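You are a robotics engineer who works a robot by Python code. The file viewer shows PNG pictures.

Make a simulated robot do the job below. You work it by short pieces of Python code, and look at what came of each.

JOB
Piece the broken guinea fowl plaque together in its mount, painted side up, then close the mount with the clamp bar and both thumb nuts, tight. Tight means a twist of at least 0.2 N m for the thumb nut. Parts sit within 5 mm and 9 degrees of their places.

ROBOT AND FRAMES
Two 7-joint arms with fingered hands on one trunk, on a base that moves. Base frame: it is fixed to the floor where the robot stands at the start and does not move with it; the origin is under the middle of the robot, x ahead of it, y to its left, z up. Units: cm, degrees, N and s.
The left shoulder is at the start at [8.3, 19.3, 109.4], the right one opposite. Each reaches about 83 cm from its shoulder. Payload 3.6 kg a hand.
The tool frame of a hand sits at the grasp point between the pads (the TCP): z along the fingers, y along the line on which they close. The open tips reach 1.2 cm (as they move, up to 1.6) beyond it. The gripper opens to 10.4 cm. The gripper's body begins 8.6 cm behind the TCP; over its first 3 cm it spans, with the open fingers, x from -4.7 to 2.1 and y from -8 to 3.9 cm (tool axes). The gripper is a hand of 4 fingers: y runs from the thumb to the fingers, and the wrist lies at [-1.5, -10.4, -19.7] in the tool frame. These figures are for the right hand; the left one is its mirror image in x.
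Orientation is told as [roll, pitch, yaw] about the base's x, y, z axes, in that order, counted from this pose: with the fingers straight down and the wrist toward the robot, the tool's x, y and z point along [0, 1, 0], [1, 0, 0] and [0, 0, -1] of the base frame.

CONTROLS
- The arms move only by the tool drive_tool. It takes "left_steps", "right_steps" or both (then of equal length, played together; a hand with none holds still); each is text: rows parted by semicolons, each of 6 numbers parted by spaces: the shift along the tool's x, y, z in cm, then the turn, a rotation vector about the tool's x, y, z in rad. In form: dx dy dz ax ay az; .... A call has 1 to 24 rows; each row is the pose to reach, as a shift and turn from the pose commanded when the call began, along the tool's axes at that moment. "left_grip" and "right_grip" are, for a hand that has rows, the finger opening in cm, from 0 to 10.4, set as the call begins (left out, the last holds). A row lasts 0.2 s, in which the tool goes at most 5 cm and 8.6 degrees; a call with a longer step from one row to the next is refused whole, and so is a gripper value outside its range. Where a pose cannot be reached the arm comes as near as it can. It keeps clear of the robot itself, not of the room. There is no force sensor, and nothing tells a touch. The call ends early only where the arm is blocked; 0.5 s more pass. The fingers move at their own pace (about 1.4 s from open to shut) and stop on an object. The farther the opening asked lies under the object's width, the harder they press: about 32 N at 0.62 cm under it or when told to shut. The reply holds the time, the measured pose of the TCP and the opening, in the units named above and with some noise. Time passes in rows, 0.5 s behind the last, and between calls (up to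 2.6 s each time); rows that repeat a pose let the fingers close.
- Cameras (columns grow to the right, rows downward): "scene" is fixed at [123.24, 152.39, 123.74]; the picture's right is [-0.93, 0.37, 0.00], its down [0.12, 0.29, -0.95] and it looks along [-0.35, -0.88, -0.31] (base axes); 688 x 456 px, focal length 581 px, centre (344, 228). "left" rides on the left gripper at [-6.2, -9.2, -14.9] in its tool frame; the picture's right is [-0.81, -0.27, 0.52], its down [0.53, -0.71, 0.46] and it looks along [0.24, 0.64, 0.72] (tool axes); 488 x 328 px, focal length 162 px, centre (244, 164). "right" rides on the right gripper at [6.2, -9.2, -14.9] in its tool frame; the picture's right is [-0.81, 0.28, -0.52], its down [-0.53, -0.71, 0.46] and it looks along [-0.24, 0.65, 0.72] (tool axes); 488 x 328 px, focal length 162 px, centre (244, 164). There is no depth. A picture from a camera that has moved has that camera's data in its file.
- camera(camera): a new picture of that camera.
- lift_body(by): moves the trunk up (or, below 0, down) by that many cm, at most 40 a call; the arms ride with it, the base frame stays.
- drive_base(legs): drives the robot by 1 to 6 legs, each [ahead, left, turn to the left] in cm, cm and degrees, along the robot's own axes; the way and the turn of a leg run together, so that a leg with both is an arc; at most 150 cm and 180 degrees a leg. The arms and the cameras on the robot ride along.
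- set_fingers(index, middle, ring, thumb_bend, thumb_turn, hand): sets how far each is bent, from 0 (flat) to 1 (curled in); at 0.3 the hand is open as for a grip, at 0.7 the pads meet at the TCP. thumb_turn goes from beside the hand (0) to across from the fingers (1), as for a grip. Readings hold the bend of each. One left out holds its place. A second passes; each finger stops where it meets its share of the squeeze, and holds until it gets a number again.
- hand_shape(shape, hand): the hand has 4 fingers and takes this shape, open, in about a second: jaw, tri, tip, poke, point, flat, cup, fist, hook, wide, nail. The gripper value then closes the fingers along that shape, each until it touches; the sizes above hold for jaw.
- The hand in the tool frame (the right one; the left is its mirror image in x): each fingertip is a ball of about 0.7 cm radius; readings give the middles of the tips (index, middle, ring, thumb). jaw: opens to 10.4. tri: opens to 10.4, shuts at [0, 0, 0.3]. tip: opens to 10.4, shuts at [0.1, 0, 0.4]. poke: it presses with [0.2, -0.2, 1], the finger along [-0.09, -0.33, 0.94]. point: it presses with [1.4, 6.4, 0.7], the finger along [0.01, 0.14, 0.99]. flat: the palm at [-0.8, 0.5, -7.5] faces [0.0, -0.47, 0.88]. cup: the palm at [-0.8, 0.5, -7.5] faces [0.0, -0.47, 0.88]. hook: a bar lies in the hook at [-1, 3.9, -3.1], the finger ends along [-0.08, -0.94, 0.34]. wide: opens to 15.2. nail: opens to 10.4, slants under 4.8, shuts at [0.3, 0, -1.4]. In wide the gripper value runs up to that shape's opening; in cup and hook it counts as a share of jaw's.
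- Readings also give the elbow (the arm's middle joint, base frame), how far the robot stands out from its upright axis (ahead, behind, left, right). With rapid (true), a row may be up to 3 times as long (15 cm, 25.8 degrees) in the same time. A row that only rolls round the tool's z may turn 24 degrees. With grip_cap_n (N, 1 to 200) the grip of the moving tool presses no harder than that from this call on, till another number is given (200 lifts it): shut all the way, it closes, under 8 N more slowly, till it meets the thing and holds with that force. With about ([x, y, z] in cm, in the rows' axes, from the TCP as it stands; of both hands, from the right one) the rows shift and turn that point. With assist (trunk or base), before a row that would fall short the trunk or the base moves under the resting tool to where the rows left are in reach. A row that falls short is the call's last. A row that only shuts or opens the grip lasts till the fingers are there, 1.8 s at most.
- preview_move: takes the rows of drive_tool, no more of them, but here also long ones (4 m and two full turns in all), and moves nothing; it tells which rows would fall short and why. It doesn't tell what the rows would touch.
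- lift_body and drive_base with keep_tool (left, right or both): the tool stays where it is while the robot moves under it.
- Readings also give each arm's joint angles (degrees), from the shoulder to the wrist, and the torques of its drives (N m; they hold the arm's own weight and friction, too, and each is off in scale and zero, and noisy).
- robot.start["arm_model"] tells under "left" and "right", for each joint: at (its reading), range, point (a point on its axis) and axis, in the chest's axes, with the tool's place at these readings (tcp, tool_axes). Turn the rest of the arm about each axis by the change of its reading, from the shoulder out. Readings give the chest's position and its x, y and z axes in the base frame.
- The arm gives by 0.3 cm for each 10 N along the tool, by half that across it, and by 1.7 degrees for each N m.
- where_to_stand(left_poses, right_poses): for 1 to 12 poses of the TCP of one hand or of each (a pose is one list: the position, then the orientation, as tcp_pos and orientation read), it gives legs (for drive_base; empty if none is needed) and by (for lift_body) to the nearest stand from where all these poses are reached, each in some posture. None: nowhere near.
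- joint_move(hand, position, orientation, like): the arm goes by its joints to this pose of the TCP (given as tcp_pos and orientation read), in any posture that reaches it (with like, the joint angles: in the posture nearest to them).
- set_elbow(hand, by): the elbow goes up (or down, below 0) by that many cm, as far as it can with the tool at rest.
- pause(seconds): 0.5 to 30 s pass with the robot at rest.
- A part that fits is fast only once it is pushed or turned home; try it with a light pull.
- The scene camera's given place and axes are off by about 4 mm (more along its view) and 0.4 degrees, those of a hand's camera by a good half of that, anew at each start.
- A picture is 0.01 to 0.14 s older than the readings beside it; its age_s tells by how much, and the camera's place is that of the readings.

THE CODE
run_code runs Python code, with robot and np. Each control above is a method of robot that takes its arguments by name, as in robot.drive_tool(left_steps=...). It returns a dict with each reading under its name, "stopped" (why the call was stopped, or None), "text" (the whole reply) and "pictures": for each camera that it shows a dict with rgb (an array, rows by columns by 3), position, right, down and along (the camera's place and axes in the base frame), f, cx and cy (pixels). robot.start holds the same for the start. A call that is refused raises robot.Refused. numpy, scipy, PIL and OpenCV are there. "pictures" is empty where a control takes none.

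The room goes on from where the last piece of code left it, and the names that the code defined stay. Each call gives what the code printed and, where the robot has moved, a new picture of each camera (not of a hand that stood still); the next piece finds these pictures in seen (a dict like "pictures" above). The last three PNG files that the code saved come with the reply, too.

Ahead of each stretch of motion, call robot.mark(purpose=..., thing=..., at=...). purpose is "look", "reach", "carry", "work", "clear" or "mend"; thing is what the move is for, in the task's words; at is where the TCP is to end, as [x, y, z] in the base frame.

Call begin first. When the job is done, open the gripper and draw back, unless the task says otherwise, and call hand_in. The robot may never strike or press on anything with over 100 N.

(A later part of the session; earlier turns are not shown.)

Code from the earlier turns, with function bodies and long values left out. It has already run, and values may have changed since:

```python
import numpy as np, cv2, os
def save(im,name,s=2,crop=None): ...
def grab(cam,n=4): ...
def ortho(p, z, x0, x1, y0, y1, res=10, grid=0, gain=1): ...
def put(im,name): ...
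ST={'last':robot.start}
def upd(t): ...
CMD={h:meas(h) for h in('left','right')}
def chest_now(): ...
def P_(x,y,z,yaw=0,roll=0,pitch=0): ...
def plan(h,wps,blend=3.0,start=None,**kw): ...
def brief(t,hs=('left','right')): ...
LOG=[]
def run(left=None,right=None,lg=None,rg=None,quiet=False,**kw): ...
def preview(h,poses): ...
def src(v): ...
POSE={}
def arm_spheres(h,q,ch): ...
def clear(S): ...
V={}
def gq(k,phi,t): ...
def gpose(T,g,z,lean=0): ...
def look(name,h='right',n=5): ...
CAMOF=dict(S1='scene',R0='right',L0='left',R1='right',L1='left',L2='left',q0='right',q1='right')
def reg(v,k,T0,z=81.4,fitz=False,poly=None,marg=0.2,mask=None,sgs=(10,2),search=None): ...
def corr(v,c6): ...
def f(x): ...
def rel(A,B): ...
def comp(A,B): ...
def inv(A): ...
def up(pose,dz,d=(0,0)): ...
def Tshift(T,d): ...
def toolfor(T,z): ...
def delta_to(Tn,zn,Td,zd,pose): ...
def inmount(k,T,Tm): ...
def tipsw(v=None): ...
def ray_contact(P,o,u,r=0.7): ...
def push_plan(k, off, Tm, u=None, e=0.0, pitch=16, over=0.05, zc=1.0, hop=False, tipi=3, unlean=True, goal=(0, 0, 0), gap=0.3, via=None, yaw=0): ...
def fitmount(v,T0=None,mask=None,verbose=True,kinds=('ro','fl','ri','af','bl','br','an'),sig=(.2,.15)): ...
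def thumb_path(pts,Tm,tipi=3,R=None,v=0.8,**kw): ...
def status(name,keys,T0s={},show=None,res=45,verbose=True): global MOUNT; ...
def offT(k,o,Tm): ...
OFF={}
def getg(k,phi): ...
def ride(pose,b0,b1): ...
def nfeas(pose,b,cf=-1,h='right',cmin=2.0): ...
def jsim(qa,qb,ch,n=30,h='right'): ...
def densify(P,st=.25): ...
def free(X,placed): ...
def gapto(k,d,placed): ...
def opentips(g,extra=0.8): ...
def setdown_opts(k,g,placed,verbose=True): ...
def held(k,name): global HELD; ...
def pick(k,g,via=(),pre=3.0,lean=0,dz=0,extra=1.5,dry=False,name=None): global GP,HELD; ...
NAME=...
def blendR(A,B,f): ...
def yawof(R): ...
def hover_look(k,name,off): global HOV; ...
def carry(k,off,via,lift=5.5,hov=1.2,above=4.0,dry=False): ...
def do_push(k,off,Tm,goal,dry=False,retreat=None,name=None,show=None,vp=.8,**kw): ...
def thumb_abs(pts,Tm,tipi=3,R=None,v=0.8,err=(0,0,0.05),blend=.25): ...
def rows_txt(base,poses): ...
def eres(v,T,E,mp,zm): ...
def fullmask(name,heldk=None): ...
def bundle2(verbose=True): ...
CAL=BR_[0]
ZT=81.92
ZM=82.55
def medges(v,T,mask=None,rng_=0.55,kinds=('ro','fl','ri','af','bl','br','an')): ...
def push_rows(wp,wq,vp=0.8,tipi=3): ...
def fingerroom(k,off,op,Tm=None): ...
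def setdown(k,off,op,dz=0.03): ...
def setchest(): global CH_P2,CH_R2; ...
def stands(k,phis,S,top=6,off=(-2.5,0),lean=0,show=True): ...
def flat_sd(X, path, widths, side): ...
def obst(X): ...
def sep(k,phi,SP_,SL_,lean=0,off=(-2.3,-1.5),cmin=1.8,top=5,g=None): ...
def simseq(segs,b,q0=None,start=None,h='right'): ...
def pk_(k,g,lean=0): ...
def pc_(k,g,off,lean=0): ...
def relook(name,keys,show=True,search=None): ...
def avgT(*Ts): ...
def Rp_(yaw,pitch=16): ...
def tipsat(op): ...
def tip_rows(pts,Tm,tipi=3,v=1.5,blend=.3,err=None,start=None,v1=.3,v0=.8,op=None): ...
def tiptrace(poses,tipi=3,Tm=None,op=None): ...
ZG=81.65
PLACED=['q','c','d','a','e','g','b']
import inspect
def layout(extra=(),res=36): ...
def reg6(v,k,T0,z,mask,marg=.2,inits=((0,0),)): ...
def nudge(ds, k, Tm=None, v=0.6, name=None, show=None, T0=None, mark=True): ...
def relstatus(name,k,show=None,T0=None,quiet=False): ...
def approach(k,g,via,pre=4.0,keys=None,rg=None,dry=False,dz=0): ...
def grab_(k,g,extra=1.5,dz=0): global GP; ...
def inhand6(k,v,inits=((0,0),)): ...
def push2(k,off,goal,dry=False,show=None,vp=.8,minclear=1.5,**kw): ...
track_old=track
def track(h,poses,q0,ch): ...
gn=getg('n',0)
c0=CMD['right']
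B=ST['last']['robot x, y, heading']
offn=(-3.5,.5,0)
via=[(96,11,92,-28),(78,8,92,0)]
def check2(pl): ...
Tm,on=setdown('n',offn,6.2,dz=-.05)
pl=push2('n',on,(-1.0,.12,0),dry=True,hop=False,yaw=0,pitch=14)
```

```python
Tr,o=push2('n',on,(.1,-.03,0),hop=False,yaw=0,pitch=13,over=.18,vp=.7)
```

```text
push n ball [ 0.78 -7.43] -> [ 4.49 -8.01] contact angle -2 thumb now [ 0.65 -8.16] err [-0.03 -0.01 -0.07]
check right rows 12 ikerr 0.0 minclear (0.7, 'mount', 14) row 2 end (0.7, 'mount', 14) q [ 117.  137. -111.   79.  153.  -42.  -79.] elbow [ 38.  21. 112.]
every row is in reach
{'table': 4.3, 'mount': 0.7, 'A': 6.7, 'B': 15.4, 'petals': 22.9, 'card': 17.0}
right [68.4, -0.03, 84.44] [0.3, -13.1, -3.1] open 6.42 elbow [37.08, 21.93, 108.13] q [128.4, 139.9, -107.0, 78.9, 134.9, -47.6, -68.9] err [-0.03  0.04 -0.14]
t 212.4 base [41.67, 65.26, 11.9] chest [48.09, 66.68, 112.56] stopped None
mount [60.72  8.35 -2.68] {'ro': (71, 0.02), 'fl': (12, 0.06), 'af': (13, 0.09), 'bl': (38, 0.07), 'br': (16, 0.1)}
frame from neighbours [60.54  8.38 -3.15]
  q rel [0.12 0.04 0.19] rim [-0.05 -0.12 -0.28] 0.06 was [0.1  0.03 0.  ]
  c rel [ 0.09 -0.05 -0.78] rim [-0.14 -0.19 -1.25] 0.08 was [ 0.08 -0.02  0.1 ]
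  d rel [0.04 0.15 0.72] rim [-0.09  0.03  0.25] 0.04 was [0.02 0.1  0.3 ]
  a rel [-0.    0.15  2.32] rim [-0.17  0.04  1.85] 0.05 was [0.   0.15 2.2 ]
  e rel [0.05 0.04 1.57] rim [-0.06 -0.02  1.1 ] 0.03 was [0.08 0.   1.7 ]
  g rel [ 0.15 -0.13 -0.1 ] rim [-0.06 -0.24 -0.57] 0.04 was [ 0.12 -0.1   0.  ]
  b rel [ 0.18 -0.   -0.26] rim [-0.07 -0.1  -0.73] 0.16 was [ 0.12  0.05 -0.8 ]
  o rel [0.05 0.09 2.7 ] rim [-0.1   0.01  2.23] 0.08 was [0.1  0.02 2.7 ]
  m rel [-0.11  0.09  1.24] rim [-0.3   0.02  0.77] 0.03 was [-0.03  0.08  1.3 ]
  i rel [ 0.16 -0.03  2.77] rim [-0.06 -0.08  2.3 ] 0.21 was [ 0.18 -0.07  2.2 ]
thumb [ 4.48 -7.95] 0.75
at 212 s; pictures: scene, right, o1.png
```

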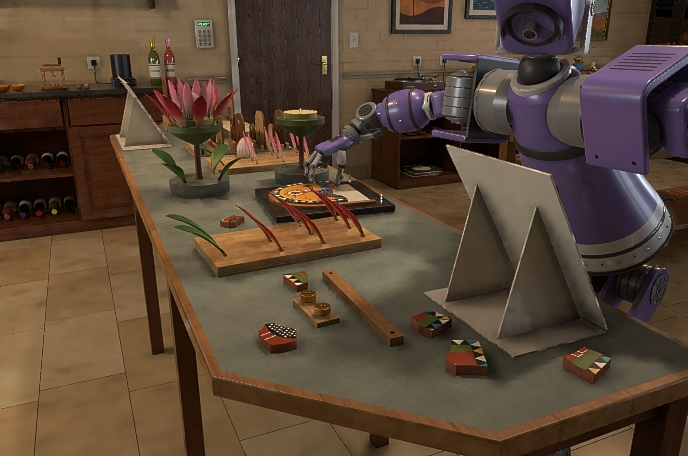

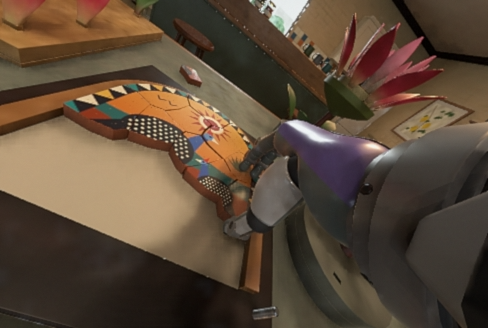

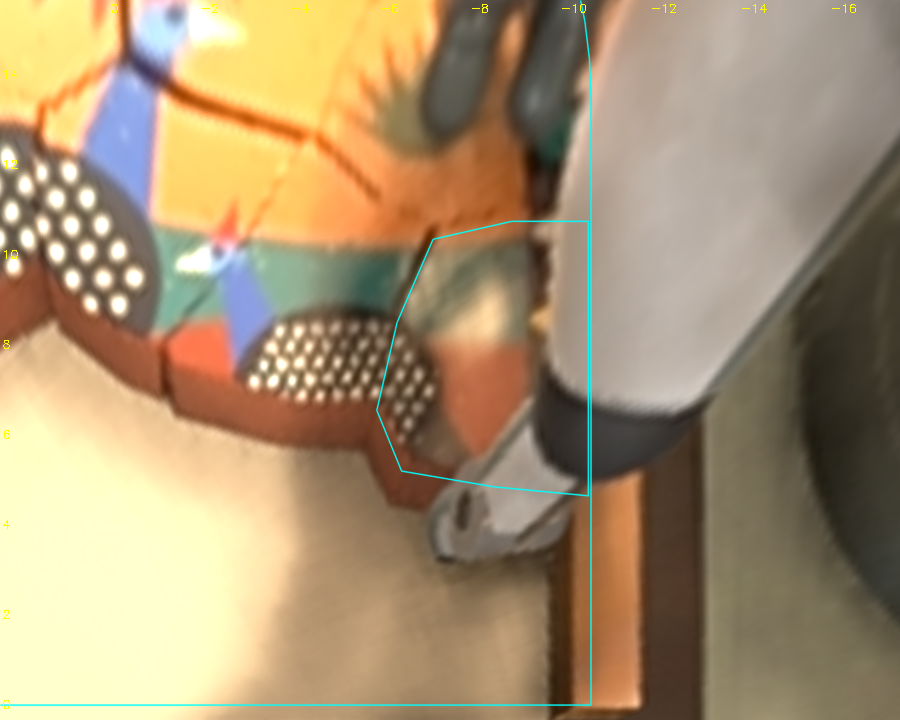

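```python
PLACED.append('n');OFF['n']=(.12,0,0)
ex=[]
for phi,col in((-114,(255,0,0)),(-108,(255,128,0)),(102,(0,0,255)),(144,(0,150,0))):
    g=getg('h',phi);tips,op=opentips(g,.7);print(phi,round(g['t'],2),g['ang'],round(g['w'],2),'room at home',(free(g['tips'],PLACED)-.7).round(2),'opened',(free(tips,PLACED)-.7).round(2));ex.append((g['tips'][[0,1,2,0]],col))
for phi in(-120,-114,-108,-102,-96,-90,-84,-78,-72):
    for t in(-1.2,-.9,-.6,-.3,0,.3,.6,.9,1.2):
        g=gq('h',phi,t)
        if g is not None and g['cost']<30: tips,op=opentips(g,.7);print(phi,t,round(g['cost']),g['ang'],round(g['w'],1),(free(tips,PLACED)-.7).round(2))
put(layout(ex),'o1.png')
```

```text
-114 -0.3 [6. 1. 1.] 6.54 room at home [-1.33  0.6   2.36] opened [-1.68  0.66  2.44]
-108 0.0 [-0. -5. -5.] 6.56 room at home [-1.3  -0.09  1.68] opened [-1.72 -0.07  1.73]
102 0.0 [-3. 11. -3.] 6.92 room at home [-1.32  1.34 -0.4 ] opened [-1.55  1.41 -0.38]
144 -0.6 [  1.  27. -29.] 5.59 room at home [-1.34  3.12  1.88] opened [-1.91  3.51  2.12]
-114 -0.3 13 [-7.  7.  1.] 6.7 [-1.77  0.71  2.48]
-114 0 19 [-7.  7.  1.] 6.6 [-1.55  0.41  2.19]
-108 -0.6 20 [-13.   1.  -5.] 6.8 [-1.36  0.56  2.36]
-108 -0.3 18 [-13.   1.  -5.] 6.7 [-1.6   0.26  2.06]
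-108 0 17 [-13.   1.  -5.] 6.7 [-1.79 -0.04  1.76]
-108 0.3 18 [-13.   1.  -5.] 6.6 [-1.67 -0.34  1.46]
-102 -0.3 28 [ -6.  -5. -11.] 6.9 [-1.2  -0.18  1.62]
-102 0 24 [-19.  -5. -11.] 6.9 [-1.45 -0.48  1.32]
at 212 s; pictures: o1.png
```

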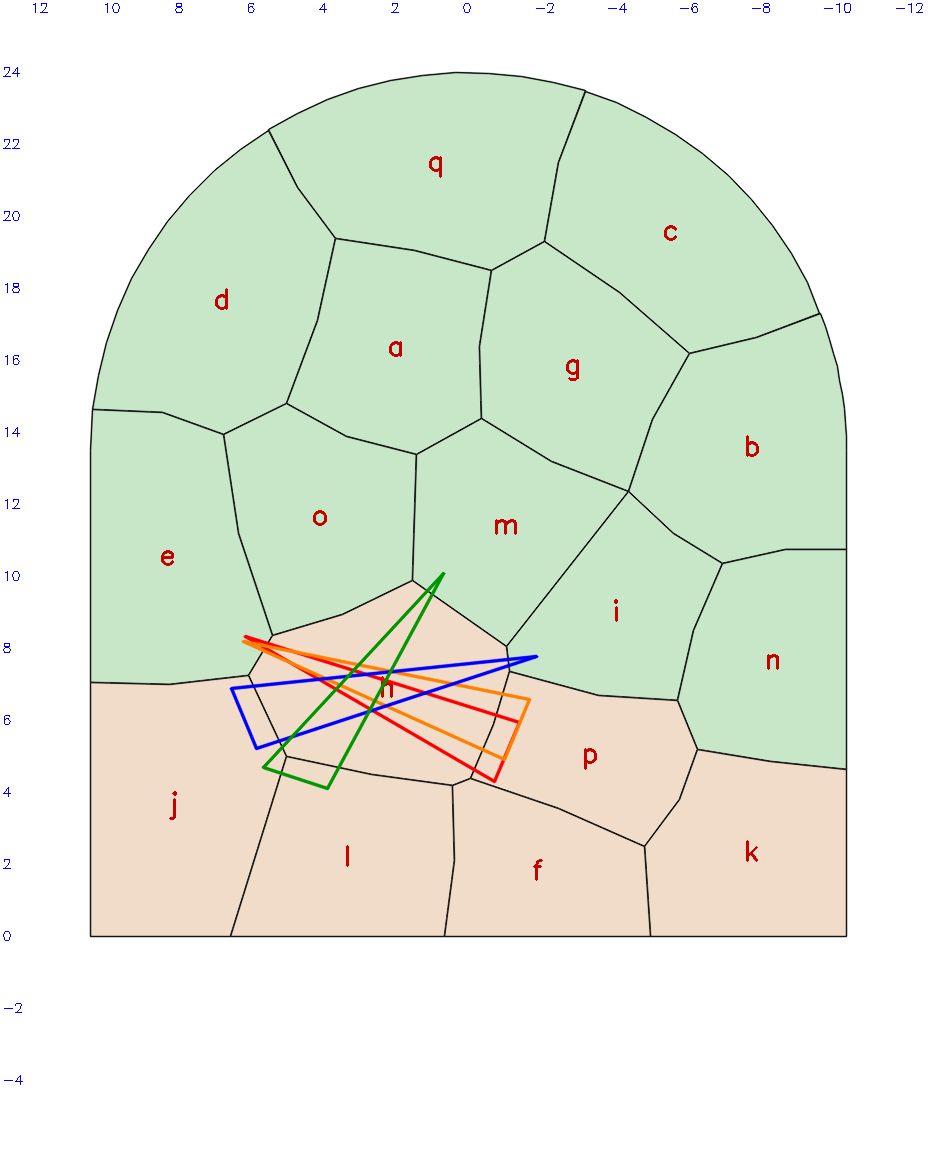

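```python
gh=getg('h',-108);setdown_opts('h',gh,PLACED)
c0=CMD['right'];gp=gpose(POSE['h'],gh,ZG);sd=pc_('h',gh,(-2.8,-.3))
viah=[up(c0,.3,(-.4,0)),up(c0,4,(-.6,0)),P_(74,18,96.5,20),P_(92,48,98,60),P_(102,70,93,85)]
q,cur=simseq([('reach',viah+[up(gp,4.5),gp]),('carry',[up(gp,6),P_(101,68,95,75),P_(92,46,98,10),P_(78,22,97,-70),sd[0],sd[1]]),('push',[(sd[1][0]+[-2,-4,1],Rp_(-100,13)),(sd[1][0]+[1,-4,1],Rp_(-100,13))])],B,None,c0)
pl=approach('h',gh,viah,pre=5,dry=True);check2(pl)
```

```text
h -108 open 7.5 (dir,s,gap@1,contact angle,thumb room,centre a) [(-30.0, 2.8, 0.01, 18.0, 3.2, 4.5), (-25.0, 2.7, 0.1, 13.0, 3.4, 4.4), (-20.0, 2.5, 0.18, 8.0, 3.6, 4.5), (-15.0, 2.5, 0.27, 3.0, 3.8, 4.5), (-10.0, 2.4, 0.35, 0.0, 4.0, 4.5), (-5.0, 2.3, 0.35, -3.0, 4.3, 4.6), (0.0, 2.3, 0.3, -8.0, 4.3, 4.6), (5.0, 2.3, 0.25, -13.0, 4.1, 4.6), (10.0, 2.3, 0.19, -18.0, 4.0, 4.6)]
reach   check right rows 24 ikerr 0.02 minclear (2.4, 'table', 14) row 23 end (2.4, 'table', 14) q [110.  21. -88.  58. 111. -57. -52.] elbow [ 85.  46. 106.]
         margins [51.  3. 41. 17. 13. 50. 99.] min elbow z 106 min|q6| 42.0
carry   check right rows 30 ikerr 0.47 minclear (0.9, 'mount', 14) row 29 end (0.9, 'mount', 14) q [ 104.  132. -102.  128.   52.  -84.  129.] elbow [ 42.  20. 117.]
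         margins [48. 12. 45.  1. 53. 14. 43.] min elbow z 107 min|q6| 58.0
push    check right rows 5 ikerr 0.0 minclear (0.8, 'mount', 14) row 1 end (0.8, 'mount', 14) q [ 100.  130. -104.  128.   36.  -83.  128.] elbow [ 43.  19. 118.]
         margins [ 68.  13.  42.  14. 115.  32.  43.] min elbow z 117 min|q6| 80.0
check right rows 23 ikerr 0.02 minclear (2.3, 'mount', 14) row 0 end (7.4, 'table', 14) q [114.  22. -86.  60. 110. -61. -49.] elbow [ 85.  46. 108.]
every row is in reach
[(2.3, 'mount', 14), (5.1, 'mount', 14), (7.2, 'mount', 14), (9.1, 'mount', 14), (11.1, 'mount', 14), (11.4, 'petals', 9), (8.8, 'petals', 9), (7.7, 'petals', 9), (7.9, 'petals', 9), (7.5, 'petals', 14), (6.8, 'petals', 14), (7.0, 'petals', 14), (8.1, 'petals', 14), (7.2, 'petals', 14), (6.4, 'petals', 14), (7.5, 'petals', 14), (9.9, 'petals', 14), (12.1, 'petals', 14), (11.7, 'petals', 19), (10.9, 'petals', 19), (10.0, 'table', 14), (8.4, 'table', 14), (7.4, 'table', 14)]
ikerr 0.02 {'table': 5.9, 'mount': 2.3, 'A': 7.0, 'B': 15.7, 'petals': 6.4, 'card': 17.0} [114.  22. -86.  60. 110. -61. -49.] min|q6| 42.0
ikerr 0.02 {'table': 5.9, 'mount': 2.3, 'A': 7.0, 'B': 15.7, 'petals': 2.1, 'card': 16.3} [ 98.  15. -49.  60.  79. -80. -47.] min|q6| 45.0
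at 212 s; pictures: scene
```

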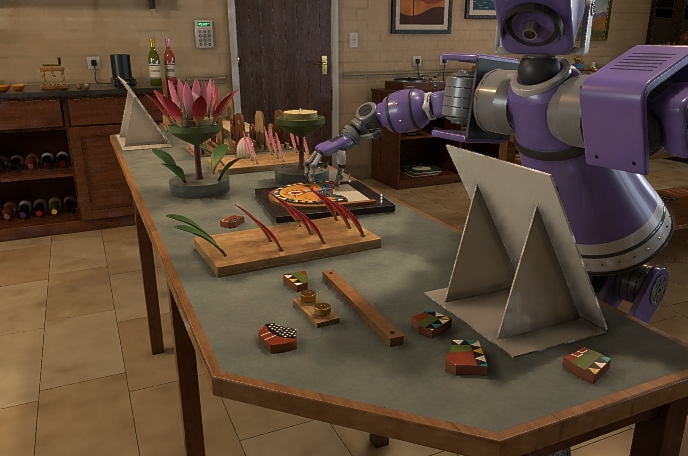

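```python
viah=[up(c0,.3,(-.4,0)),up(c0,4,(-.6,0)),P_(74,18,97,20),P_(92,48,99,60),P_(102,71,96,85)]
pl=approach('h',gh,viah,pre=9,dry=True)
if check2(pl)>3.5:
    approach('h',gh,viah,pre=9,rg=None,keys=['h'])
    GP=gpose(POSE['h'],gh,ZG);check2(plan('right',[GP]))
    save(np.clip(src(V['h0'])*1.3,0,255).astype(np.uint8),'t.png',2.5)
```

```text
check right rows 23 ikerr 0.02 minclear (2.2, 'mount', 14) row 0 end (11.1, 'petals', 19) q [118.  22. -84.  61. 110. -65. -46.] elbow [ 85.  46. 110.]
every row is in reach
[(2.2, 'mount', 14), (5.1, 'mount', 14), (7.2, 'mount', 14), (9.3, 'mount', 14), (11.4, 'mount', 14), (11.9, 'petals', 9), (9.5, 'petals', 9), (8.3, 'petals', 9), (8.5, 'petals', 9), (8.3, 'petals', 14), (7.6, 'petals', 14), (7.8, 'petals', 14), (8.7, 'petals', 14), (8.3, 'petals', 14), (7.8, 'petals', 14), (8.7, 'petals', 14), (11.1, 'petals', 14), (13.2, 'petals', 14), (12.9, 'petals', 19), (12.6, 'petals', 19), (11.9, 'petals', 19), (11.4, 'petals', 19), (11.1, 'petals', 19)]
ikerr 0.02 {'table': 5.8, 'mount': 2.2, 'A': 7.0, 'B': 15.7, 'petals': 7.6, 'card': 17.0} [118.  22. -84.  61. 110. -65. -46.] min|q6| 42.0
ikerr 0.02 {'table': 5.8, 'mount': 2.2, 'A': 7.0, 'B': 15.7, 'petals': 3.1, 'card': 16.2} [101.  15. -47.  61.  79. -83. -45.] min|q6| 46.0
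at 212 s; pictures: scene
```

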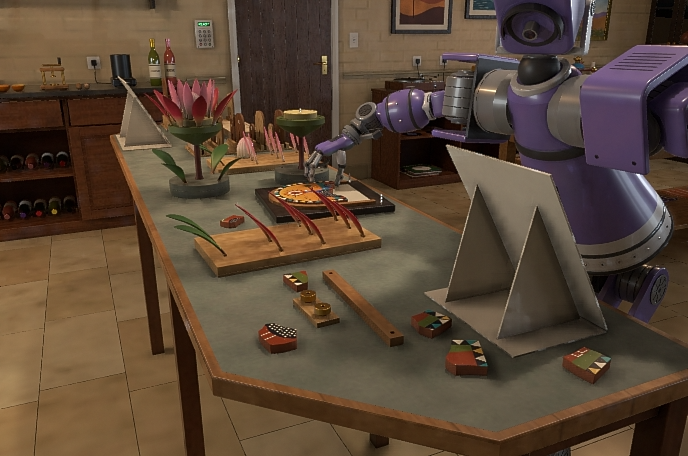

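```python
ch=chest_now();q0=np.array(ST['last']['right_joint angles'],float)
def etrace(pl,q0,tr=track_old):
    Q,E=tr('right',pl,q0,ch)
    for i in list(range(0,len(pl),3))+[len(pl)-1]:
        S,el=arm_spheres('right',Q[i],ch);print('  ',i,pl[i][0].round(),Q[i].round(),el.round(),clear(S[15:]),round(E[i],1))
pl=plan('right',viah+[up(gp,9),gp],blend=2.2,v0=1.0,v1=1.0,acc=1.5);etrace(pl,q0)
# how the old tracker compares with the real arm on the reach to i
print('real at i: q [100.8 7.7 -73.1 86.2 44.3 -73 41.1] elbow 83 53 101.4')
pli=plan('right',[P_(89,46,98,40),P_(96,78,93,45),P_(94.3,89.5,86.2,45)],start=P_(75,16.6,97,32),blend=2.2)
etrace(pli,[97.6,136.4,-77.8,105.7,138,-59.3,-61.9])
```

```text
0 [68. -0. 86.] [ 126.  141. -104.   80.  135.  -48.  -68.] [ 37.  22. 109.] (16.0, 'mount', 1) 0.0
   3 [71.  9. 93.] [110. 143. -92. 101. 133. -48. -57.] [ 36.  23. 116.] (17.0, 'card', 7) 0.0
   6 [75. 20. 97.] [ 97. 140. -76. 118. 131. -50. -44.] [ 39.  23. 122.] (17.0, 'card', 7) 0.0
   9 [82. 32. 98.] [ 87. 126. -60. 126. 126. -46. -33.] [ 47.  20. 122.] (17.0, 'card', 7) 0.0
   12 [89. 44. 99.] [ 69.  97. -28. 122. 110. -60. -16.] [ 61.  18. 115.] (17.0, 'card', 7) 0.0
   15 [95. 56. 98.] [ 86.  54. -30. 109.  88. -88. -13.] [ 76.  28. 102.] (5.9, 'petals', 4) 0.0
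   18 [101.  68.  96.] [ 98.  31. -41.  86.  81. -89. -26.] [ 82.  40. 102.] (3.5, 'petals', 4) 0.0
   21 [104.  76.  88.] [ 99.  15. -48.  61.  78. -82. -46.] [ 83.  48. 101.] (3.1, 'petals', 4) 0.0
   24 [104.  76.  82.] [ 94.  14. -49.  57.  77. -76. -52.] [82. 49. 99.] (0.5, 'petals', 4) 0.0
   24 [104.  76.  82.] [ 94.  14. -49.  57.  77. -76. -52.] [82. 49. 99.] (0.5, 'petals', 4) 0.0
real at i: q [100.8 7.7 -73.1 86.2 44.3 -73 41.1] elbow 83 53 101.4
   0 [76. 19. 97.] [ 96. 136. -76. 109. 137. -57. -58.] [ 41.  21. 121.] (17.0, 'card', 7) 0.0
   3 [81. 30. 97.] [ 84. 131. -62. 125. 131. -43. -38.] [ 46.  21. 124.] (17.0, 'card', 7) 0.0
   6 [87. 42. 98.] [ 57. 120. -30. 131. 114. -35.  -6.] [ 56.  20. 126.] (17.0, 'card', 7) 0.0
   9 [91. 54. 97.] [ 14. 129.  12. 130.  94. -25.  30.] [ 67.  27. 130.] (17.0, 'card', 7) 0.0
   12 [94. 67. 95.] [-10. 146.  36. 120.  79. -26.  57.] [ 76.  37. 130.] (17.0, 'card', 7) 0.0
   15 [96. 80. 92.] [-60. 146.  92. 105.  64. -62.  48.] [ 84.  39. 111.] (12.0, 'petals', 4) 3.6
   18 [95. 88. 87.] [-54. 146.  77. 105.  57. -47.  61.] [ 84.  39. 113.] (12.5, 'petals', 2) 11.8
   19 [94. 90. 86.] [-65. 146.  92. 104.  54. -56.  54.] [ 84.  39. 108.] (9.6, 'petals', 4) 13.4
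at 212 s; pictures: none, as the robot has not moved
```

```python
pl=plan('right',viah+[up(gp,9)],blend=2.2,v0=1.0,v1=1.0,acc=1.5)
n1=15;assert 'every row' in preview('right',pl)
robot.mark(purpose='reach',thing=NAME['h'],at=gp[0].round(1).tolist());run(right=pl[:n1])
pl2=plan('right',[P_(102,71,96,85),up(gp,5),gp],blend=2.2);ch=chest_now();etrace(pl2,ST['last']['right_joint angles'])
```

```text
right [93.43, 51.86, 98.63] [0.2, 0.0, 63.9] open 6.35 elbow [72.33, 23.97, 104.31] q [83.0, 64.7, -27.9, 113.9, 93.0, -83.5, -11.0] err [-0.15  0.23  0.1 ]
t 216.1 base [41.66, 65.26, 11.9] chest [48.06, 66.64, 112.53] stopped None
   0 [95. 54. 98.] [ 86.  60. -31. 111.  90. -85. -12.] [ 74.  26. 103.] (8.0, 'petals', 4) 0.0
   3 [100.  66.  97.] [ 97.  36. -42.  91.  83. -88. -23.] [ 82.  37. 102.] (3.7, 'petals', 4) 0.0
   6 [103.  75.  89.] [ 99.  18. -49.  66.  80. -81. -42.] [ 83.  46. 101.] (2.7, 'petals', 4) 0.0
   9 [104.  76.  82.] [ 94.  14. -51.  57.  78. -75. -52.] [82. 49. 99.] (0.6, 'petals', 4) 0.0
   9 [104.  76.  82.] [ 94.  14. -51.  57.  78. -75. -52.] [82. 49. 99.] (0.6, 'petals', 4) 0.0
at 216 s; pictures: scene, right
```

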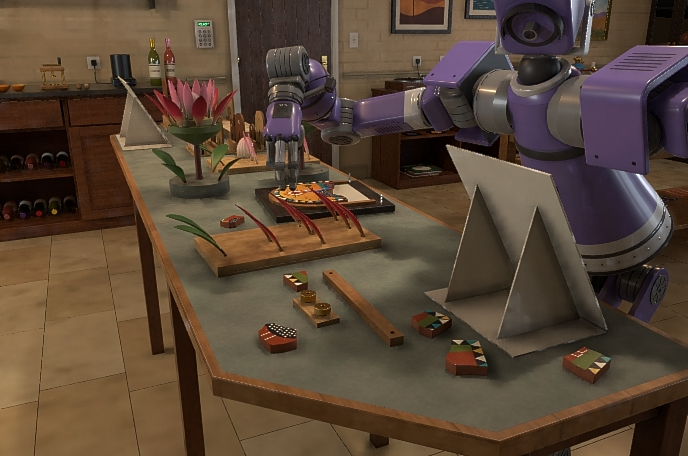

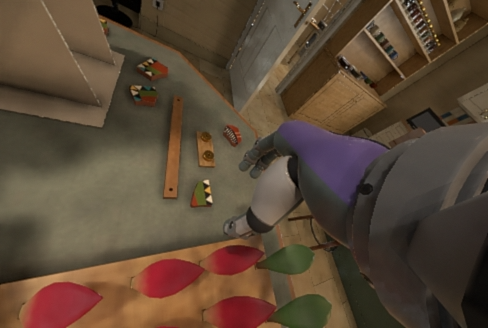

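```python
look('mid1');CAMOF['mid1']='right'
t=upd(robot.set_elbow(hand='right',by=8));LOG.append(t);brief(t,['right']);print(t['text'][:200])
ch=chest_now();etrace(pl2,ST['last']['right_joint angles'])
```

```text
right [93.39, 51.71, 98.54] [0.2, -0.1, 63.9] open 6.35 elbow [70.8, 21.56, 110.57] q [109.6, 74.4, -62.8, 114.1, 101.6, -69.2, -12.9] err [-0.19  0.08  0.01]
t 217.4 base [41.67, 65.26, 11.9] chest [48.09, 66.67, 112.56] stopped None
time: 217.4
left_tcp_pos: [66.41, 114.21, 122.08]
left_orientation: [0.1, -0.4, 12.5]
left_opening: 10.35
left_shape: jaw
left_bend: [0.3, 0.3, 0.3, 0.3, 0.97]
left_fingertips: [[-0.64, 5.79, 0.3], [1
   0 [95. 54. 98.] [110.  69. -63. 111. 100. -70. -14.] [ 73.  23. 110.] (14.6, 'petals', 4) 0.0
   3 [100.  66.  97.] [112.  44. -67.  91.  97. -72. -23.] [ 81.  34. 109.] (9.9, 'petals', 4) 0.0
   6 [103.  75.  89.] [109.  24. -70.  66.  97. -69. -42.] [ 84.  44. 106.] (7.1, 'petals', 4) 0.0
   9 [104.  76.  82.] [103.  19. -71.  57.  96. -65. -51.] [ 84.  47. 102.] (3.9, 'petals', 4) 0.0
   9 [104.  76.  82.] [103.  19. -71.  57.  96. -65. -51.] [ 84.  47. 102.] (3.9, 'petals', 4) 0.0
at 217 s; pictures: scene
```

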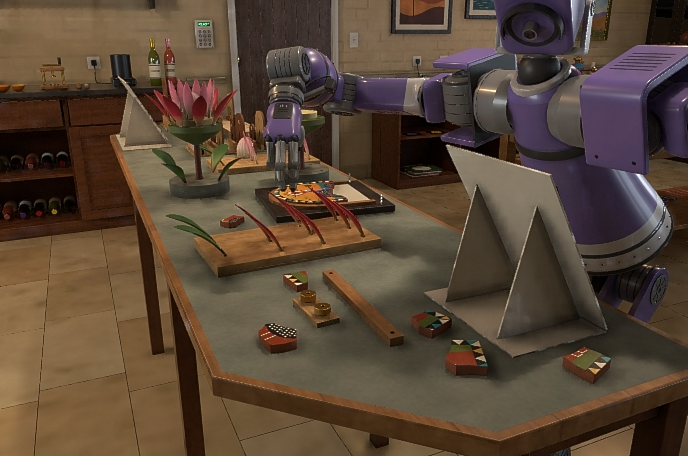

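```python
approach('h',gh,[P_(101.5,69,96,85)],pre=4.5,rg=8.1,keys=['h','i'][:1])
GP=gpose(POSE['h'],gh,ZG);ch=chest_now();etrace(plan('right',[GP]),ST['last']['right_joint angles'])
save(np.clip(src(V['h0'])*1.3,0,255).astype(np.uint8),'t.png',2.5)
```

```text
check right rows 10 ikerr 0.02 minclear (7.0, 'table', 14) row 9 end (7.0, 'table', 14) q [114.  21. -86.  60. 110. -61. -49.] elbow [ 85.  46. 108.]
every row is in reach
right [103.52, 76.56, 86.34] [-0.1, -0.4, 91.7] open 8.24 elbow [84.2, 46.28, 104.51] q [106.7, 20.5, -70.4, 60.8, 97.0, -68.0, -46.9] err [-0.05  0.06  0.19]
t 219.9 base [41.67, 65.26, 11.9] chest [48.21, 66.75, 112.42] stopped None
h [ 103.5    76.75 -160.32   81.92] 0.035 change [-0.1   0.06  0.  ]
   0 [104.  77.  85.] [105.  20. -71.  60.  97. -67. -48.] [ 84.  46. 104.] (5.0, 'petals', 4) 0.0
   2 [103.  77.  82.] [103.  19. -71.  58.  96. -65. -50.] [ 84.  47. 102.] (3.7, 'petals', 4) 0.0
at 220 s; pictures: scene, right, o1.png, t.png
```

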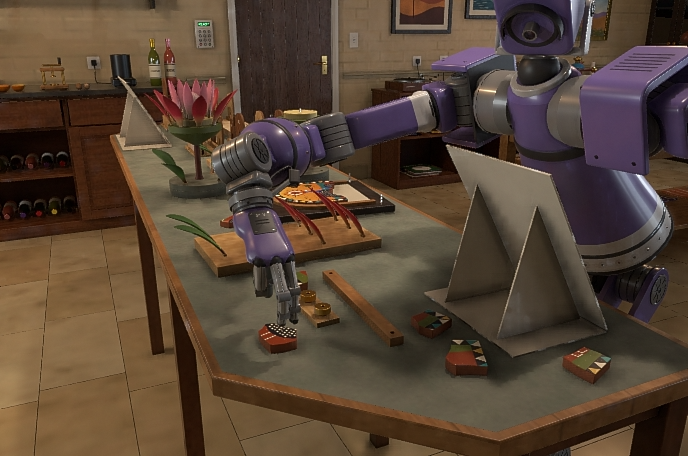

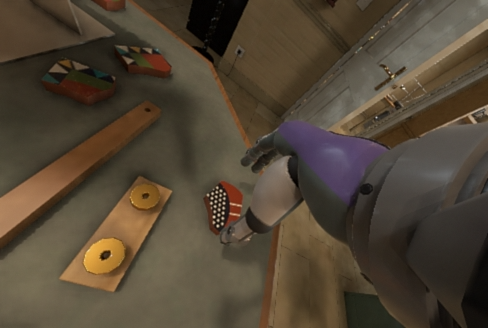

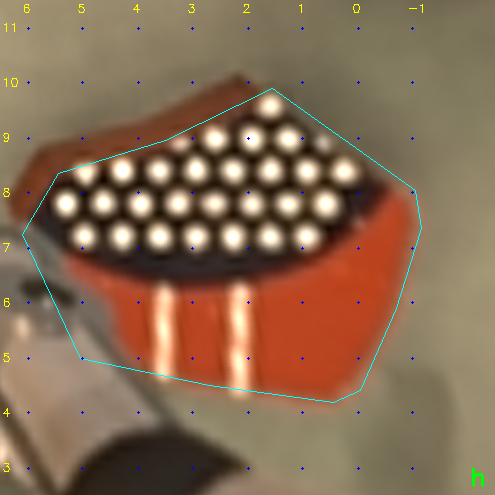

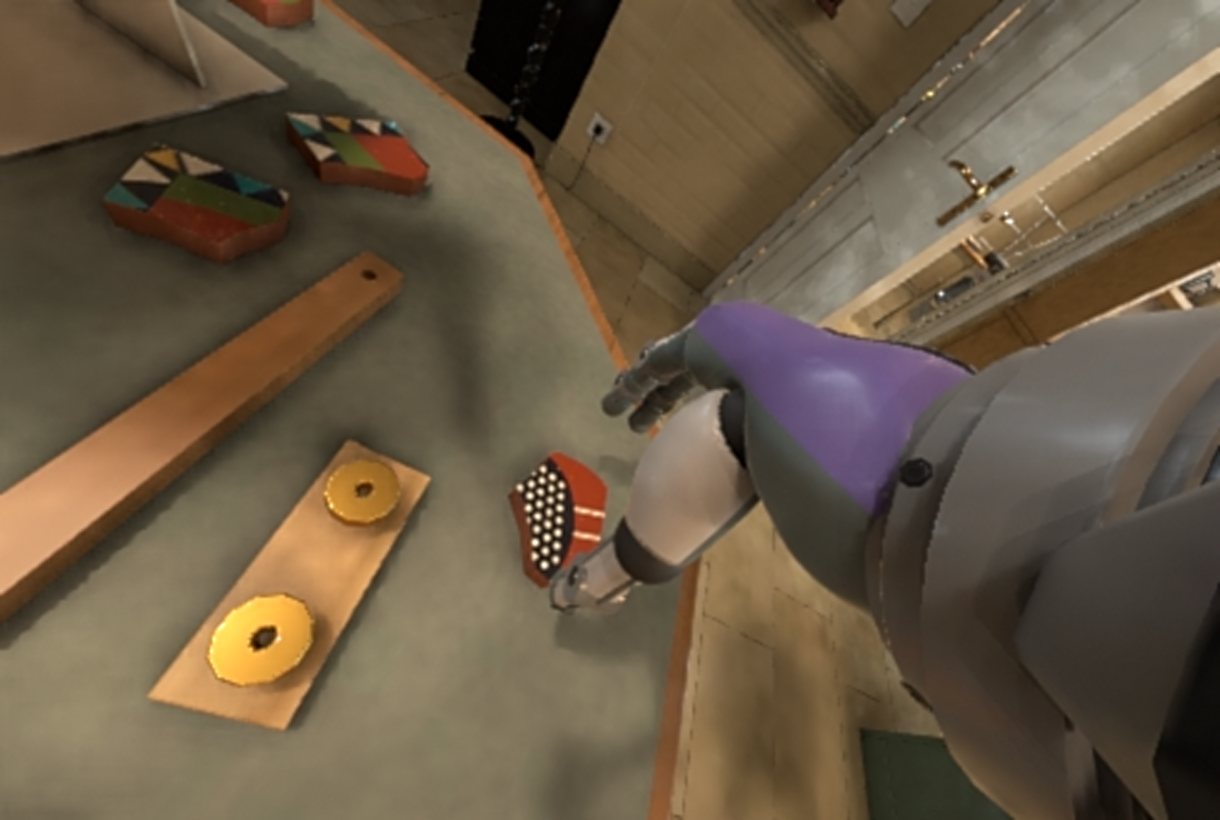

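```python
T=grab_('h',gh,dz=-.12)
offh=(-2.7,-.35,0);fingerroom('h',offh,7.0)
via=[(101,68,96,75),(93,46,99,15),(80,19,97.5,-65)]
pl=carry('h',offh,via,lift=6,hov=1.9,above=6,dry=True);check2(pl);ch=chest_now();etrace(pl,ST['last']['right_joint angles'])
```

```text
tips [[0.88, 3.78, 0.33], [-0.79, 3.95, 0.47], [-2.49, -0.68, -5.54], [0.0, -4.27, 0.2]]
in hand [ 103.48   76.59 -159.7    81.92] 0.049 moved [-0.02 -0.16] 0.6 opening 6.63 tips z [0.89 0.8  0.66]
right [103.45, 76.63, 81.55] [-0.1, -0.3, 91.5] open 6.63 elbow [83.75, 46.69, 101.95] q [102.2, 19.2, -70.4, 58.0, 95.3, -64.7, -50.5] err [-0.02  0.07  0.02]
t 222.4 base [41.67, 65.26, 11.9] chest [48.21, 66.75, 112.42] stopped None
finger room [1.08 2.64 4.38] [[5.6, 6.0], [3.7, -2.4], [2.0, -1.9]] shard gap 1.58
check right rows 31 ikerr 0.02 minclear (2.7, 'mount', 14) row 30 end (2.7, 'mount', 14) q [105. 133. -98. 128.  55. -87. 126.] elbow [ 41.  20. 117.]
every row is in reach set-down [64.95 10.02 83.66] 92 -> -112
ikerr 0.02 {'table': 4.3, 'mount': 2.7, 'A': 15.4, 'B': 21.2, 'petals': 5.8, 'card': 16.8} [105. 133. -98. 128.  55. -87. 126.] min|q6| 61.0
ikerr 0.01 {'table': 4.3, 'mount': 2.7, 'A': 15.4, 'B': 21.2, 'petals': 4.4, 'card': 16.8} [ 111.  134. -100.  128.   53.  -91.  123.] min|q6| 66.0
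   0 [103.  77.  83.] [104.  20. -70.  59.  96. -66. -49.] [ 84.  47. 103.] (4.4, 'petals', 4) 0.0
   3 [102.  70.  94.] [111.  36. -68.  83.  94. -69. -25.] [ 83.  38. 107.] (8.4, 'petals', 4) 0.0
   6 [99. 61. 97.] [112.  55. -68. 106.  86. -68.   5.] [ 78.  29. 109.] (11.0, 'petals', 4) 0.0
   9 [95. 53. 98.] [113.  72. -66. 122.  78. -71.  29.] [ 72.  23. 111.] (15.3, 'petals', 2) 0.0
   12 [92. 44. 99.] [113.  87. -65. 131.  73. -77.  48.] [ 65.  19. 112.] (16.8, 'card', 7) 0.0
   15 [88. 36. 98.] [113. 100. -66. 138.  69. -82.  64.] [ 58.  17. 113.] (16.8, 'card', 7) 0.0
   18 [85. 28. 98.] [112. 111. -67. 139.  67. -88.  76.] [ 52.  17. 114.] (16.8, 'card', 7) 0.0
   21 [81. 20. 98.] [111. 119. -70. 134.  64. -93.  87.] [ 48.  18. 115.] (16.8, 'card', 7) 0.0
   24 [74. 15. 94.] [110. 128. -79. 134.  61. -95. 102.] [ 43.  19. 115.] (16.8, 'card', 7) 0.0
   27 [67. 11. 91.] [110. 135. -89. 131.  58. -96. 116.] [ 40.  21. 115.] (16.8, 'card', 7) 0.0
   30 [65. 10. 86.] [ 111.  134. -100.  128.   53.  -91.  123.] [ 40.  20. 114.] (16.8, 'card', 7) 0.0
   30 [65. 10. 86.] [ 111.  134. -100.  128.   53.  -91.  123.] [ 40.  20. 114.] (16.8, 'card', 7) 0.0
at 222 s; pictures: scene, right, t.png
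```

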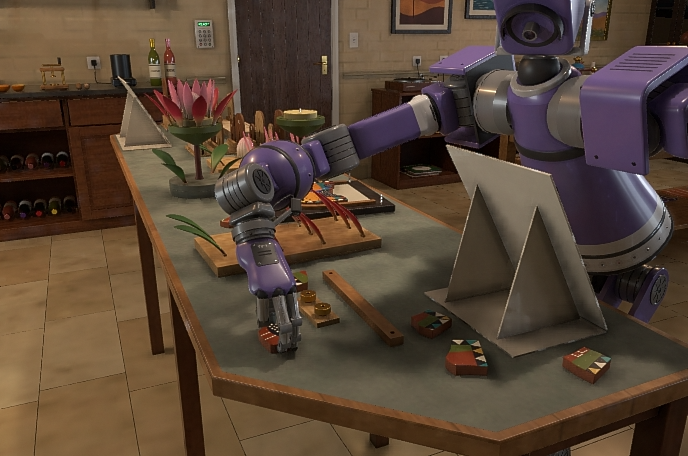

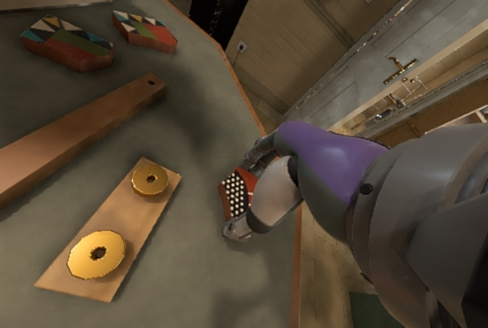

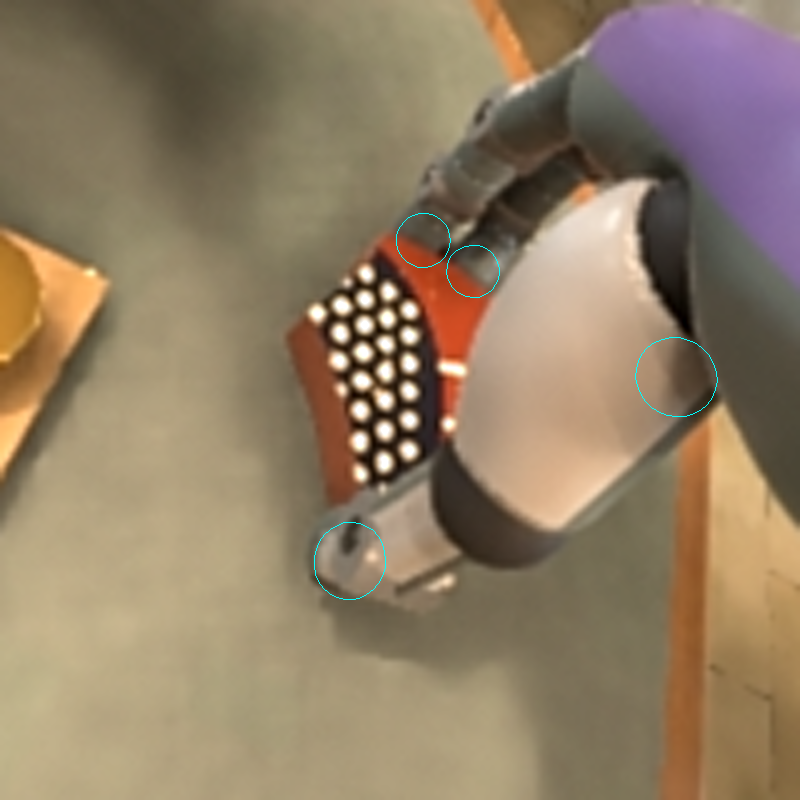

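```python
T=held('h','hg2');print(ST['last']['right_fingertips'])
if ST['last']['right_opening']>5.7 and abs(T[2]-POSE['h'][2])<5:
    offh=(-2.5,-.35,0);fingerroom('h',offh,7.0)
    carry('h',offh,via,lift=6,hov=1.9,above=6);x6,bot=inhand6('h',V['hh']);print((bot[:,2]-ZM).round(2),ST['last']['right_fingertips'])
```

```text
in hand [ 103.48   76.59 -159.68   81.92] 0.049 moved [-0.02 -0.16] 0.6 opening 6.63 tips z [0.89 0.8  0.66]
right [103.45, 76.63, 81.55] [-0.1, -0.3, 91.5] open 6.63 elbow [83.75, 46.69, 101.95] q [102.2, 19.2, -70.4, 58.0, 95.3, -64.7, -50.5] err [-0.02  0.07  0.02]
t 222.4 base [41.67, 65.26, 11.9] chest [48.21, 66.75, 112.42] stopped None
[[0.88, 3.78, 0.33], [-0.79, 3.95, 0.47], [-2.49, -0.68, -5.54], [0.0, -4.27, 0.2]]
finger room [0.88 2.44 4.19] [[5.8, 6.0], [3.9, -2.4], [2.2, -1.9]] shard gap 1.42
check right rows 31 ikerr 0.02 minclear (2.7, 'mount', 14) row 30 end (2.7, 'mount', 14) q [105. 133. -97. 128.  55. -88. 126.] elbow [ 41.  20. 117.]
every row is in reach set-down [65.15 10.01 83.66] 92 -> -112
right [65.15, 10.04, 85.42] [-0.1, 0.2, -111.7] open 0.0 elbow [40.26, 20.51, 114.51] q [111.1, 133.7, -99.4, 127.8, 53.2, -91.0, 122.9] err [ 0.    0.03 -0.14]
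t 229.6 base [41.67, 65.26, 11.9] chest [48.22, 66.85, 112.25] stopped None
mount [60.58  8.3  -3.26] {'ro': (107, 0.01), 'fl': (6, -0.02), 'af': (13, 0.01), 'an': (18, 0.01), 'br': (56, 0.03)}
hover: pred [-2.44 -0.24  0.38] seen [ -1.36   1.09 -59.41] 0.883 height 1.76 opening 0.0 want (-2.5, -0.35, 0)
    q [ 0.13  0.09 -0.03] 0.04 was (0.1, 0.03, 0)
    c [0.15 0.02 0.19] 0.02 was (0.08, -0.02, 0.1)
    d [ 0.06  0.18 -0.03] 0.06 was (0.02, 0.1, 0.3)
    a [0.02 0.2  2.19] 0.04 was (0, 0.15, 2.2)
    e [0.08 0.1  1.43] 0.09 was (0.08, 0, 1.7)
    g [ 0.17 -0.07 -0.23] 0.01 was (0.12, -0.1, 0)
    b [ 0.19  0.04 -0.35] 0.02 was (0.12, 0.05, -0.8)
    o [0.06 0.14 2.91] 0.14 was (0.1, 0.02, 2.7)
    m [-0.09  0.15  1.42] 0.05 was (-0.03, 0.08, 1.3)
    i [0.18 0.03 2.32] 0.11 was (0.18, -0.07, 2.2)
    n [ 0.3   0.05 -0.39] 0.03 was (0.12, 0, 0)
pred [65.13 10.09] -2.9 85.79
0.908 [ 67.51  11.04 -87.38  85.52 -65.62  43.98]
[-0.67  0.59  1.65  4.75  5.21  5.64  5.92  5.63  3.64  1.47 -0.6 ] [[0.84, 0.2, 0.25], [-0.89, 0.09, 0.37], [-2.58, -0.46, -6.59], [-0.09, -0.38, 0.17]]
at 230 s; pictures: scene, right, t.png
```

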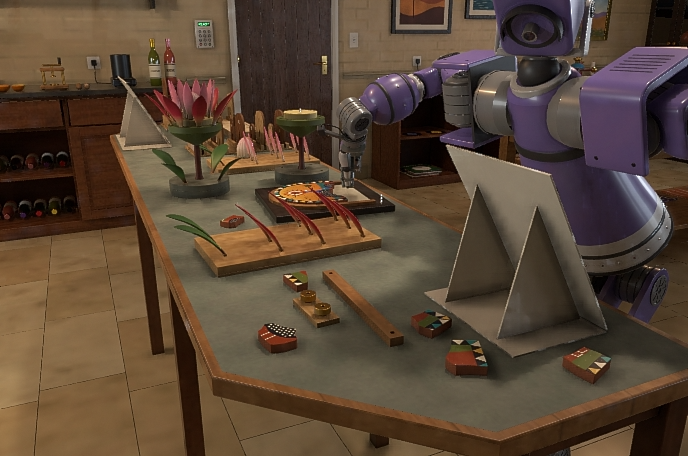

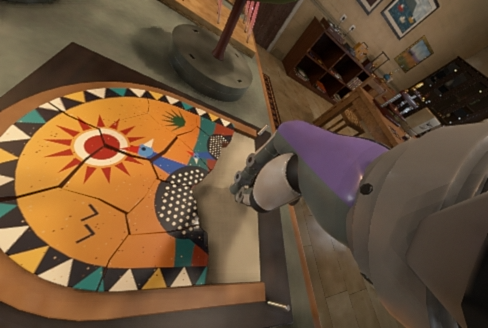

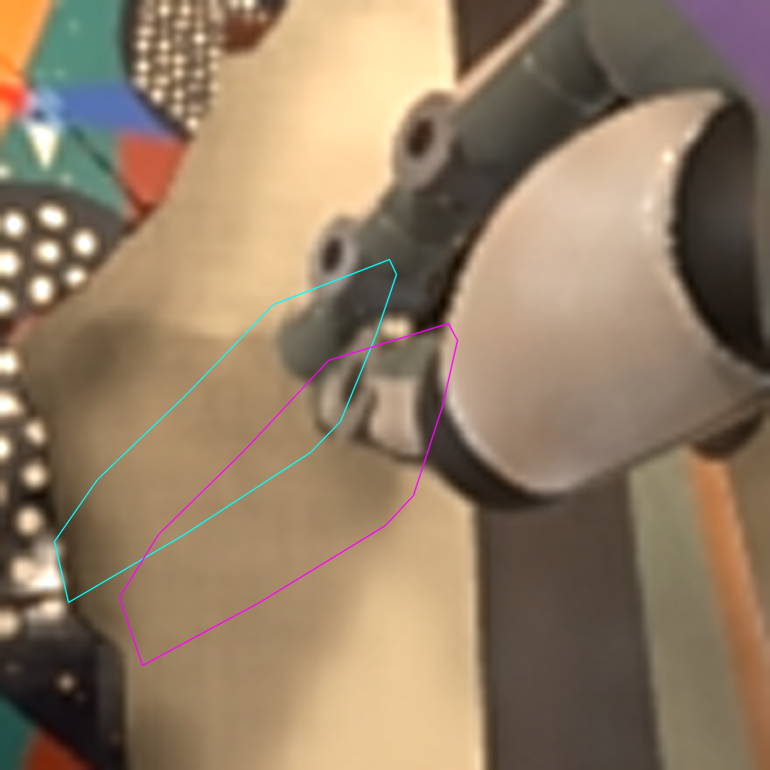

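```python
for t in LOG[-7:]: print(t['time'],np.round(t['right_tcp_pos'],1),t['right_opening'],t['right_bend'])
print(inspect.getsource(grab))
vs=grab('scene',6);Sc=corr(vs,CAL['scene']);S1c=corr(V['S1'],CAL['scene'])
for nm,v_ in(('before',S1c),('now',Sc)):
    T,x,c=reg(v_,'h',POSE['h'],z=ZT,search=(1.2,20),sgs=(10,5));print(nm,x,round(c,3))
put(np.hstack([ortho(v_,ZT,97,110,70,83,res=40,grid=2,gain=1.5) for v_ in(S1c,Sc)]),'o1.png')
mid=LOG[-2]['pictures'];put(np.hstack([cv2.resize(mid['scene']['rgb'],None,fx=1.3,fy=1.3)[:492,:850],cv2.resize(mid['right']['rgb'],None,fx=1.5,fy=1.5)]),'t.png')
```

```text
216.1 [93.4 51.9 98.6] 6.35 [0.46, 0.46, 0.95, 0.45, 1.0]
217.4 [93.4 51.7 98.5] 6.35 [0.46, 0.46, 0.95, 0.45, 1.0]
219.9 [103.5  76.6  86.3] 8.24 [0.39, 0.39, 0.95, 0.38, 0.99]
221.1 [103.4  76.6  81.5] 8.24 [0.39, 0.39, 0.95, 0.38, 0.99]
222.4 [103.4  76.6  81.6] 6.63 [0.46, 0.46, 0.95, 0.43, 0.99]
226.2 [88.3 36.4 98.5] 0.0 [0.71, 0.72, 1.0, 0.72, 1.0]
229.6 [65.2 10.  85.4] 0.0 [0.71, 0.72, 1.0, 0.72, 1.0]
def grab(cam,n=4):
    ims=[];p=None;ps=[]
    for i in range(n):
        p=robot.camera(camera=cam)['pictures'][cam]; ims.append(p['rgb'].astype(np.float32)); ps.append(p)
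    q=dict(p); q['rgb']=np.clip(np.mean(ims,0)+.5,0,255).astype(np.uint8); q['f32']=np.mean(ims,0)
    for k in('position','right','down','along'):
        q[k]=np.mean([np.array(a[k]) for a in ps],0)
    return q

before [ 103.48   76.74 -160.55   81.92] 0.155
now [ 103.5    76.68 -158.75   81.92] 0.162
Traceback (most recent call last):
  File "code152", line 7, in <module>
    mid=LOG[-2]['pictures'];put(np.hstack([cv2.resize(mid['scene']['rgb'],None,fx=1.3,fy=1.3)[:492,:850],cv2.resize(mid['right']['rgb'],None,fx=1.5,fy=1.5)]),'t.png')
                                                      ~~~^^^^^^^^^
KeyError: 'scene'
at 230 s; pictures: o1.png
```

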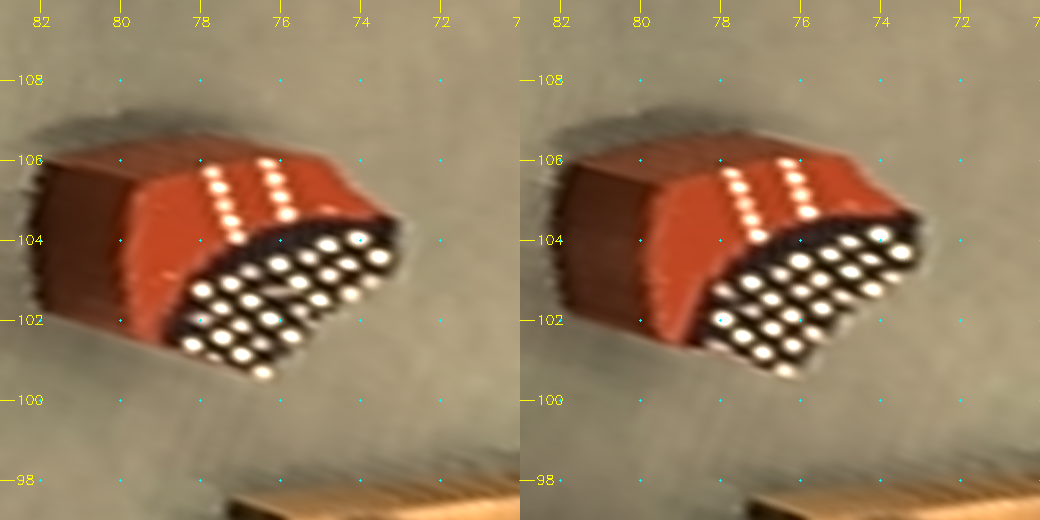

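```python
POSE['h']=T.copy();c0=CMD['right'];gp=gpose(POSE['h'],gh,ZG)
viah=[up(c0,5),P_(80,19,97.5,-65),P_(93,46,99,15),P_(101,68,96,75)]
pl=plan('right',viah+[up(gp,4.5)],blend=2.5,v0=1.2,v1=1.0);ch=chest_now();etrace(pl+[gp],ST['last']['right_joint angles'])
pv=preview('right',pl);print(pv[:100])
if 'every row' in pv and check2(pl)>3:
    robot.mark(purpose='mend',thing=NAME['h']+': it stayed on the table, grip it again',at=gp[0].round(1).tolist())
    run(right=pl,rg=8.0);relook('h1',['h'])
    ch=chest_now();etrace(plan('right',[gpose(POSE['h'],gh,ZG)]),ST['last']['right_joint angles'])
```

```text
0 [65. 10. 87.] [111. 135. -95. 128.  56. -94. 121.] [ 40.  21. 115.] (16.7, 'card', 7) 0.0
   3 [71. 13. 93.] [110. 131. -81. 133.  60. -96. 108.] [ 42.  20. 116.] (16.7, 'card', 7) 0.0
   6 [78. 18. 97.] [110. 123. -72. 133.  63. -94.  93.] [ 46.  18. 115.] (16.7, 'card', 7) 0.0
   9 [83. 25. 98.] [111. 115. -67. 137.  66. -89.  81.] [ 50.  17. 114.] (16.7, 'card', 7) 0.0
   12 [87. 33. 98.] [111. 106. -65. 138.  69. -84.  69.] [ 55.  17. 114.] (16.7, 'card', 7) 0.0
   15 [91. 41. 99.] [111.  93. -63. 135.  72. -79.  55.] [ 62.  18. 112.] (16.7, 'card', 7) 0.0
   18 [94. 49. 99.] [111.  79. -64. 126.  76. -74.  37.] [ 69.  21. 111.] (16.4, 'petals', 2) 0.0
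   21 [97. 58. 97.] [111.  63. -65. 114.  82. -70.  16.] [ 76.  26. 109.] (12.2, 'petals', 4) 0.0
   24 [100.  66.  96.] [112.  45. -67.  94.  91. -70. -11.] [ 81.  34. 108.] (9.4, 'petals', 4) 0.0
   27 [103.  74.  89.] [108.  27. -69.  71.  95. -69. -38.] [ 84.  43. 105.] (6.4, 'petals', 4) 0.0
   30 [103.  76.  82.] [103.  19. -70.  57.  96. -66. -52.] [ 84.  47. 102.] (3.5, 'petals', 4) 0.0
   30 [103.  76.  82.] [103.  19. -70.  57.  96. -66. -52.] [ 84.  47. 102.] (3.5, 'petals', 4) 0.0
every row is in reach
right fingertips at the last pose, as now bent (base frame): [[102.5, 76.7, 85
ikerr 0.01 {'table': 6.9, 'mount': 4.7, 'A': 16.0, 'B': 21.2, 'petals': 7.5, 'card': 16.7} [114.  22. -85.  60. 111. -62. -51.] min|q6| 62.0
ikerr 0.0 {'table': 6.9, 'mount': 4.7, 'A': 16.0, 'B': 21.2, 'petals': 5.6, 'card': 16.7} [106.  20. -69.  60.  97. -70. -49.] min|q6| 69.0
right [103.47, 76.56, 85.94] [0.3, -0.2, 93.5] open 8.13 elbow [84.35, 46.78, 104.58] q [106.3, 19.3, -69.9, 58.4, 97.5, -69.4, -49.8] err [-0.    0.07 -0.21]
t 236.5 base [41.67, 65.26, 11.9] chest [48.18, 66.61, 112.66] stopped None
h [ 103.57   76.76 -158.74   81.92] 0.039 change [0.08 0.08 0.01]
   0 [103.  77.  85.] [105.  19. -70.  58.  97. -68. -50.] [ 84.  47. 104.] (5.2, 'petals', 4) 0.0
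   2 [104.  77.  82.] [102.  18. -71.  56.  96. -66. -53.] [ 84.  47. 102.] (3.9, 'petals', 4) 0.0
at 237 s; pictures: scene, right, o1.png
```

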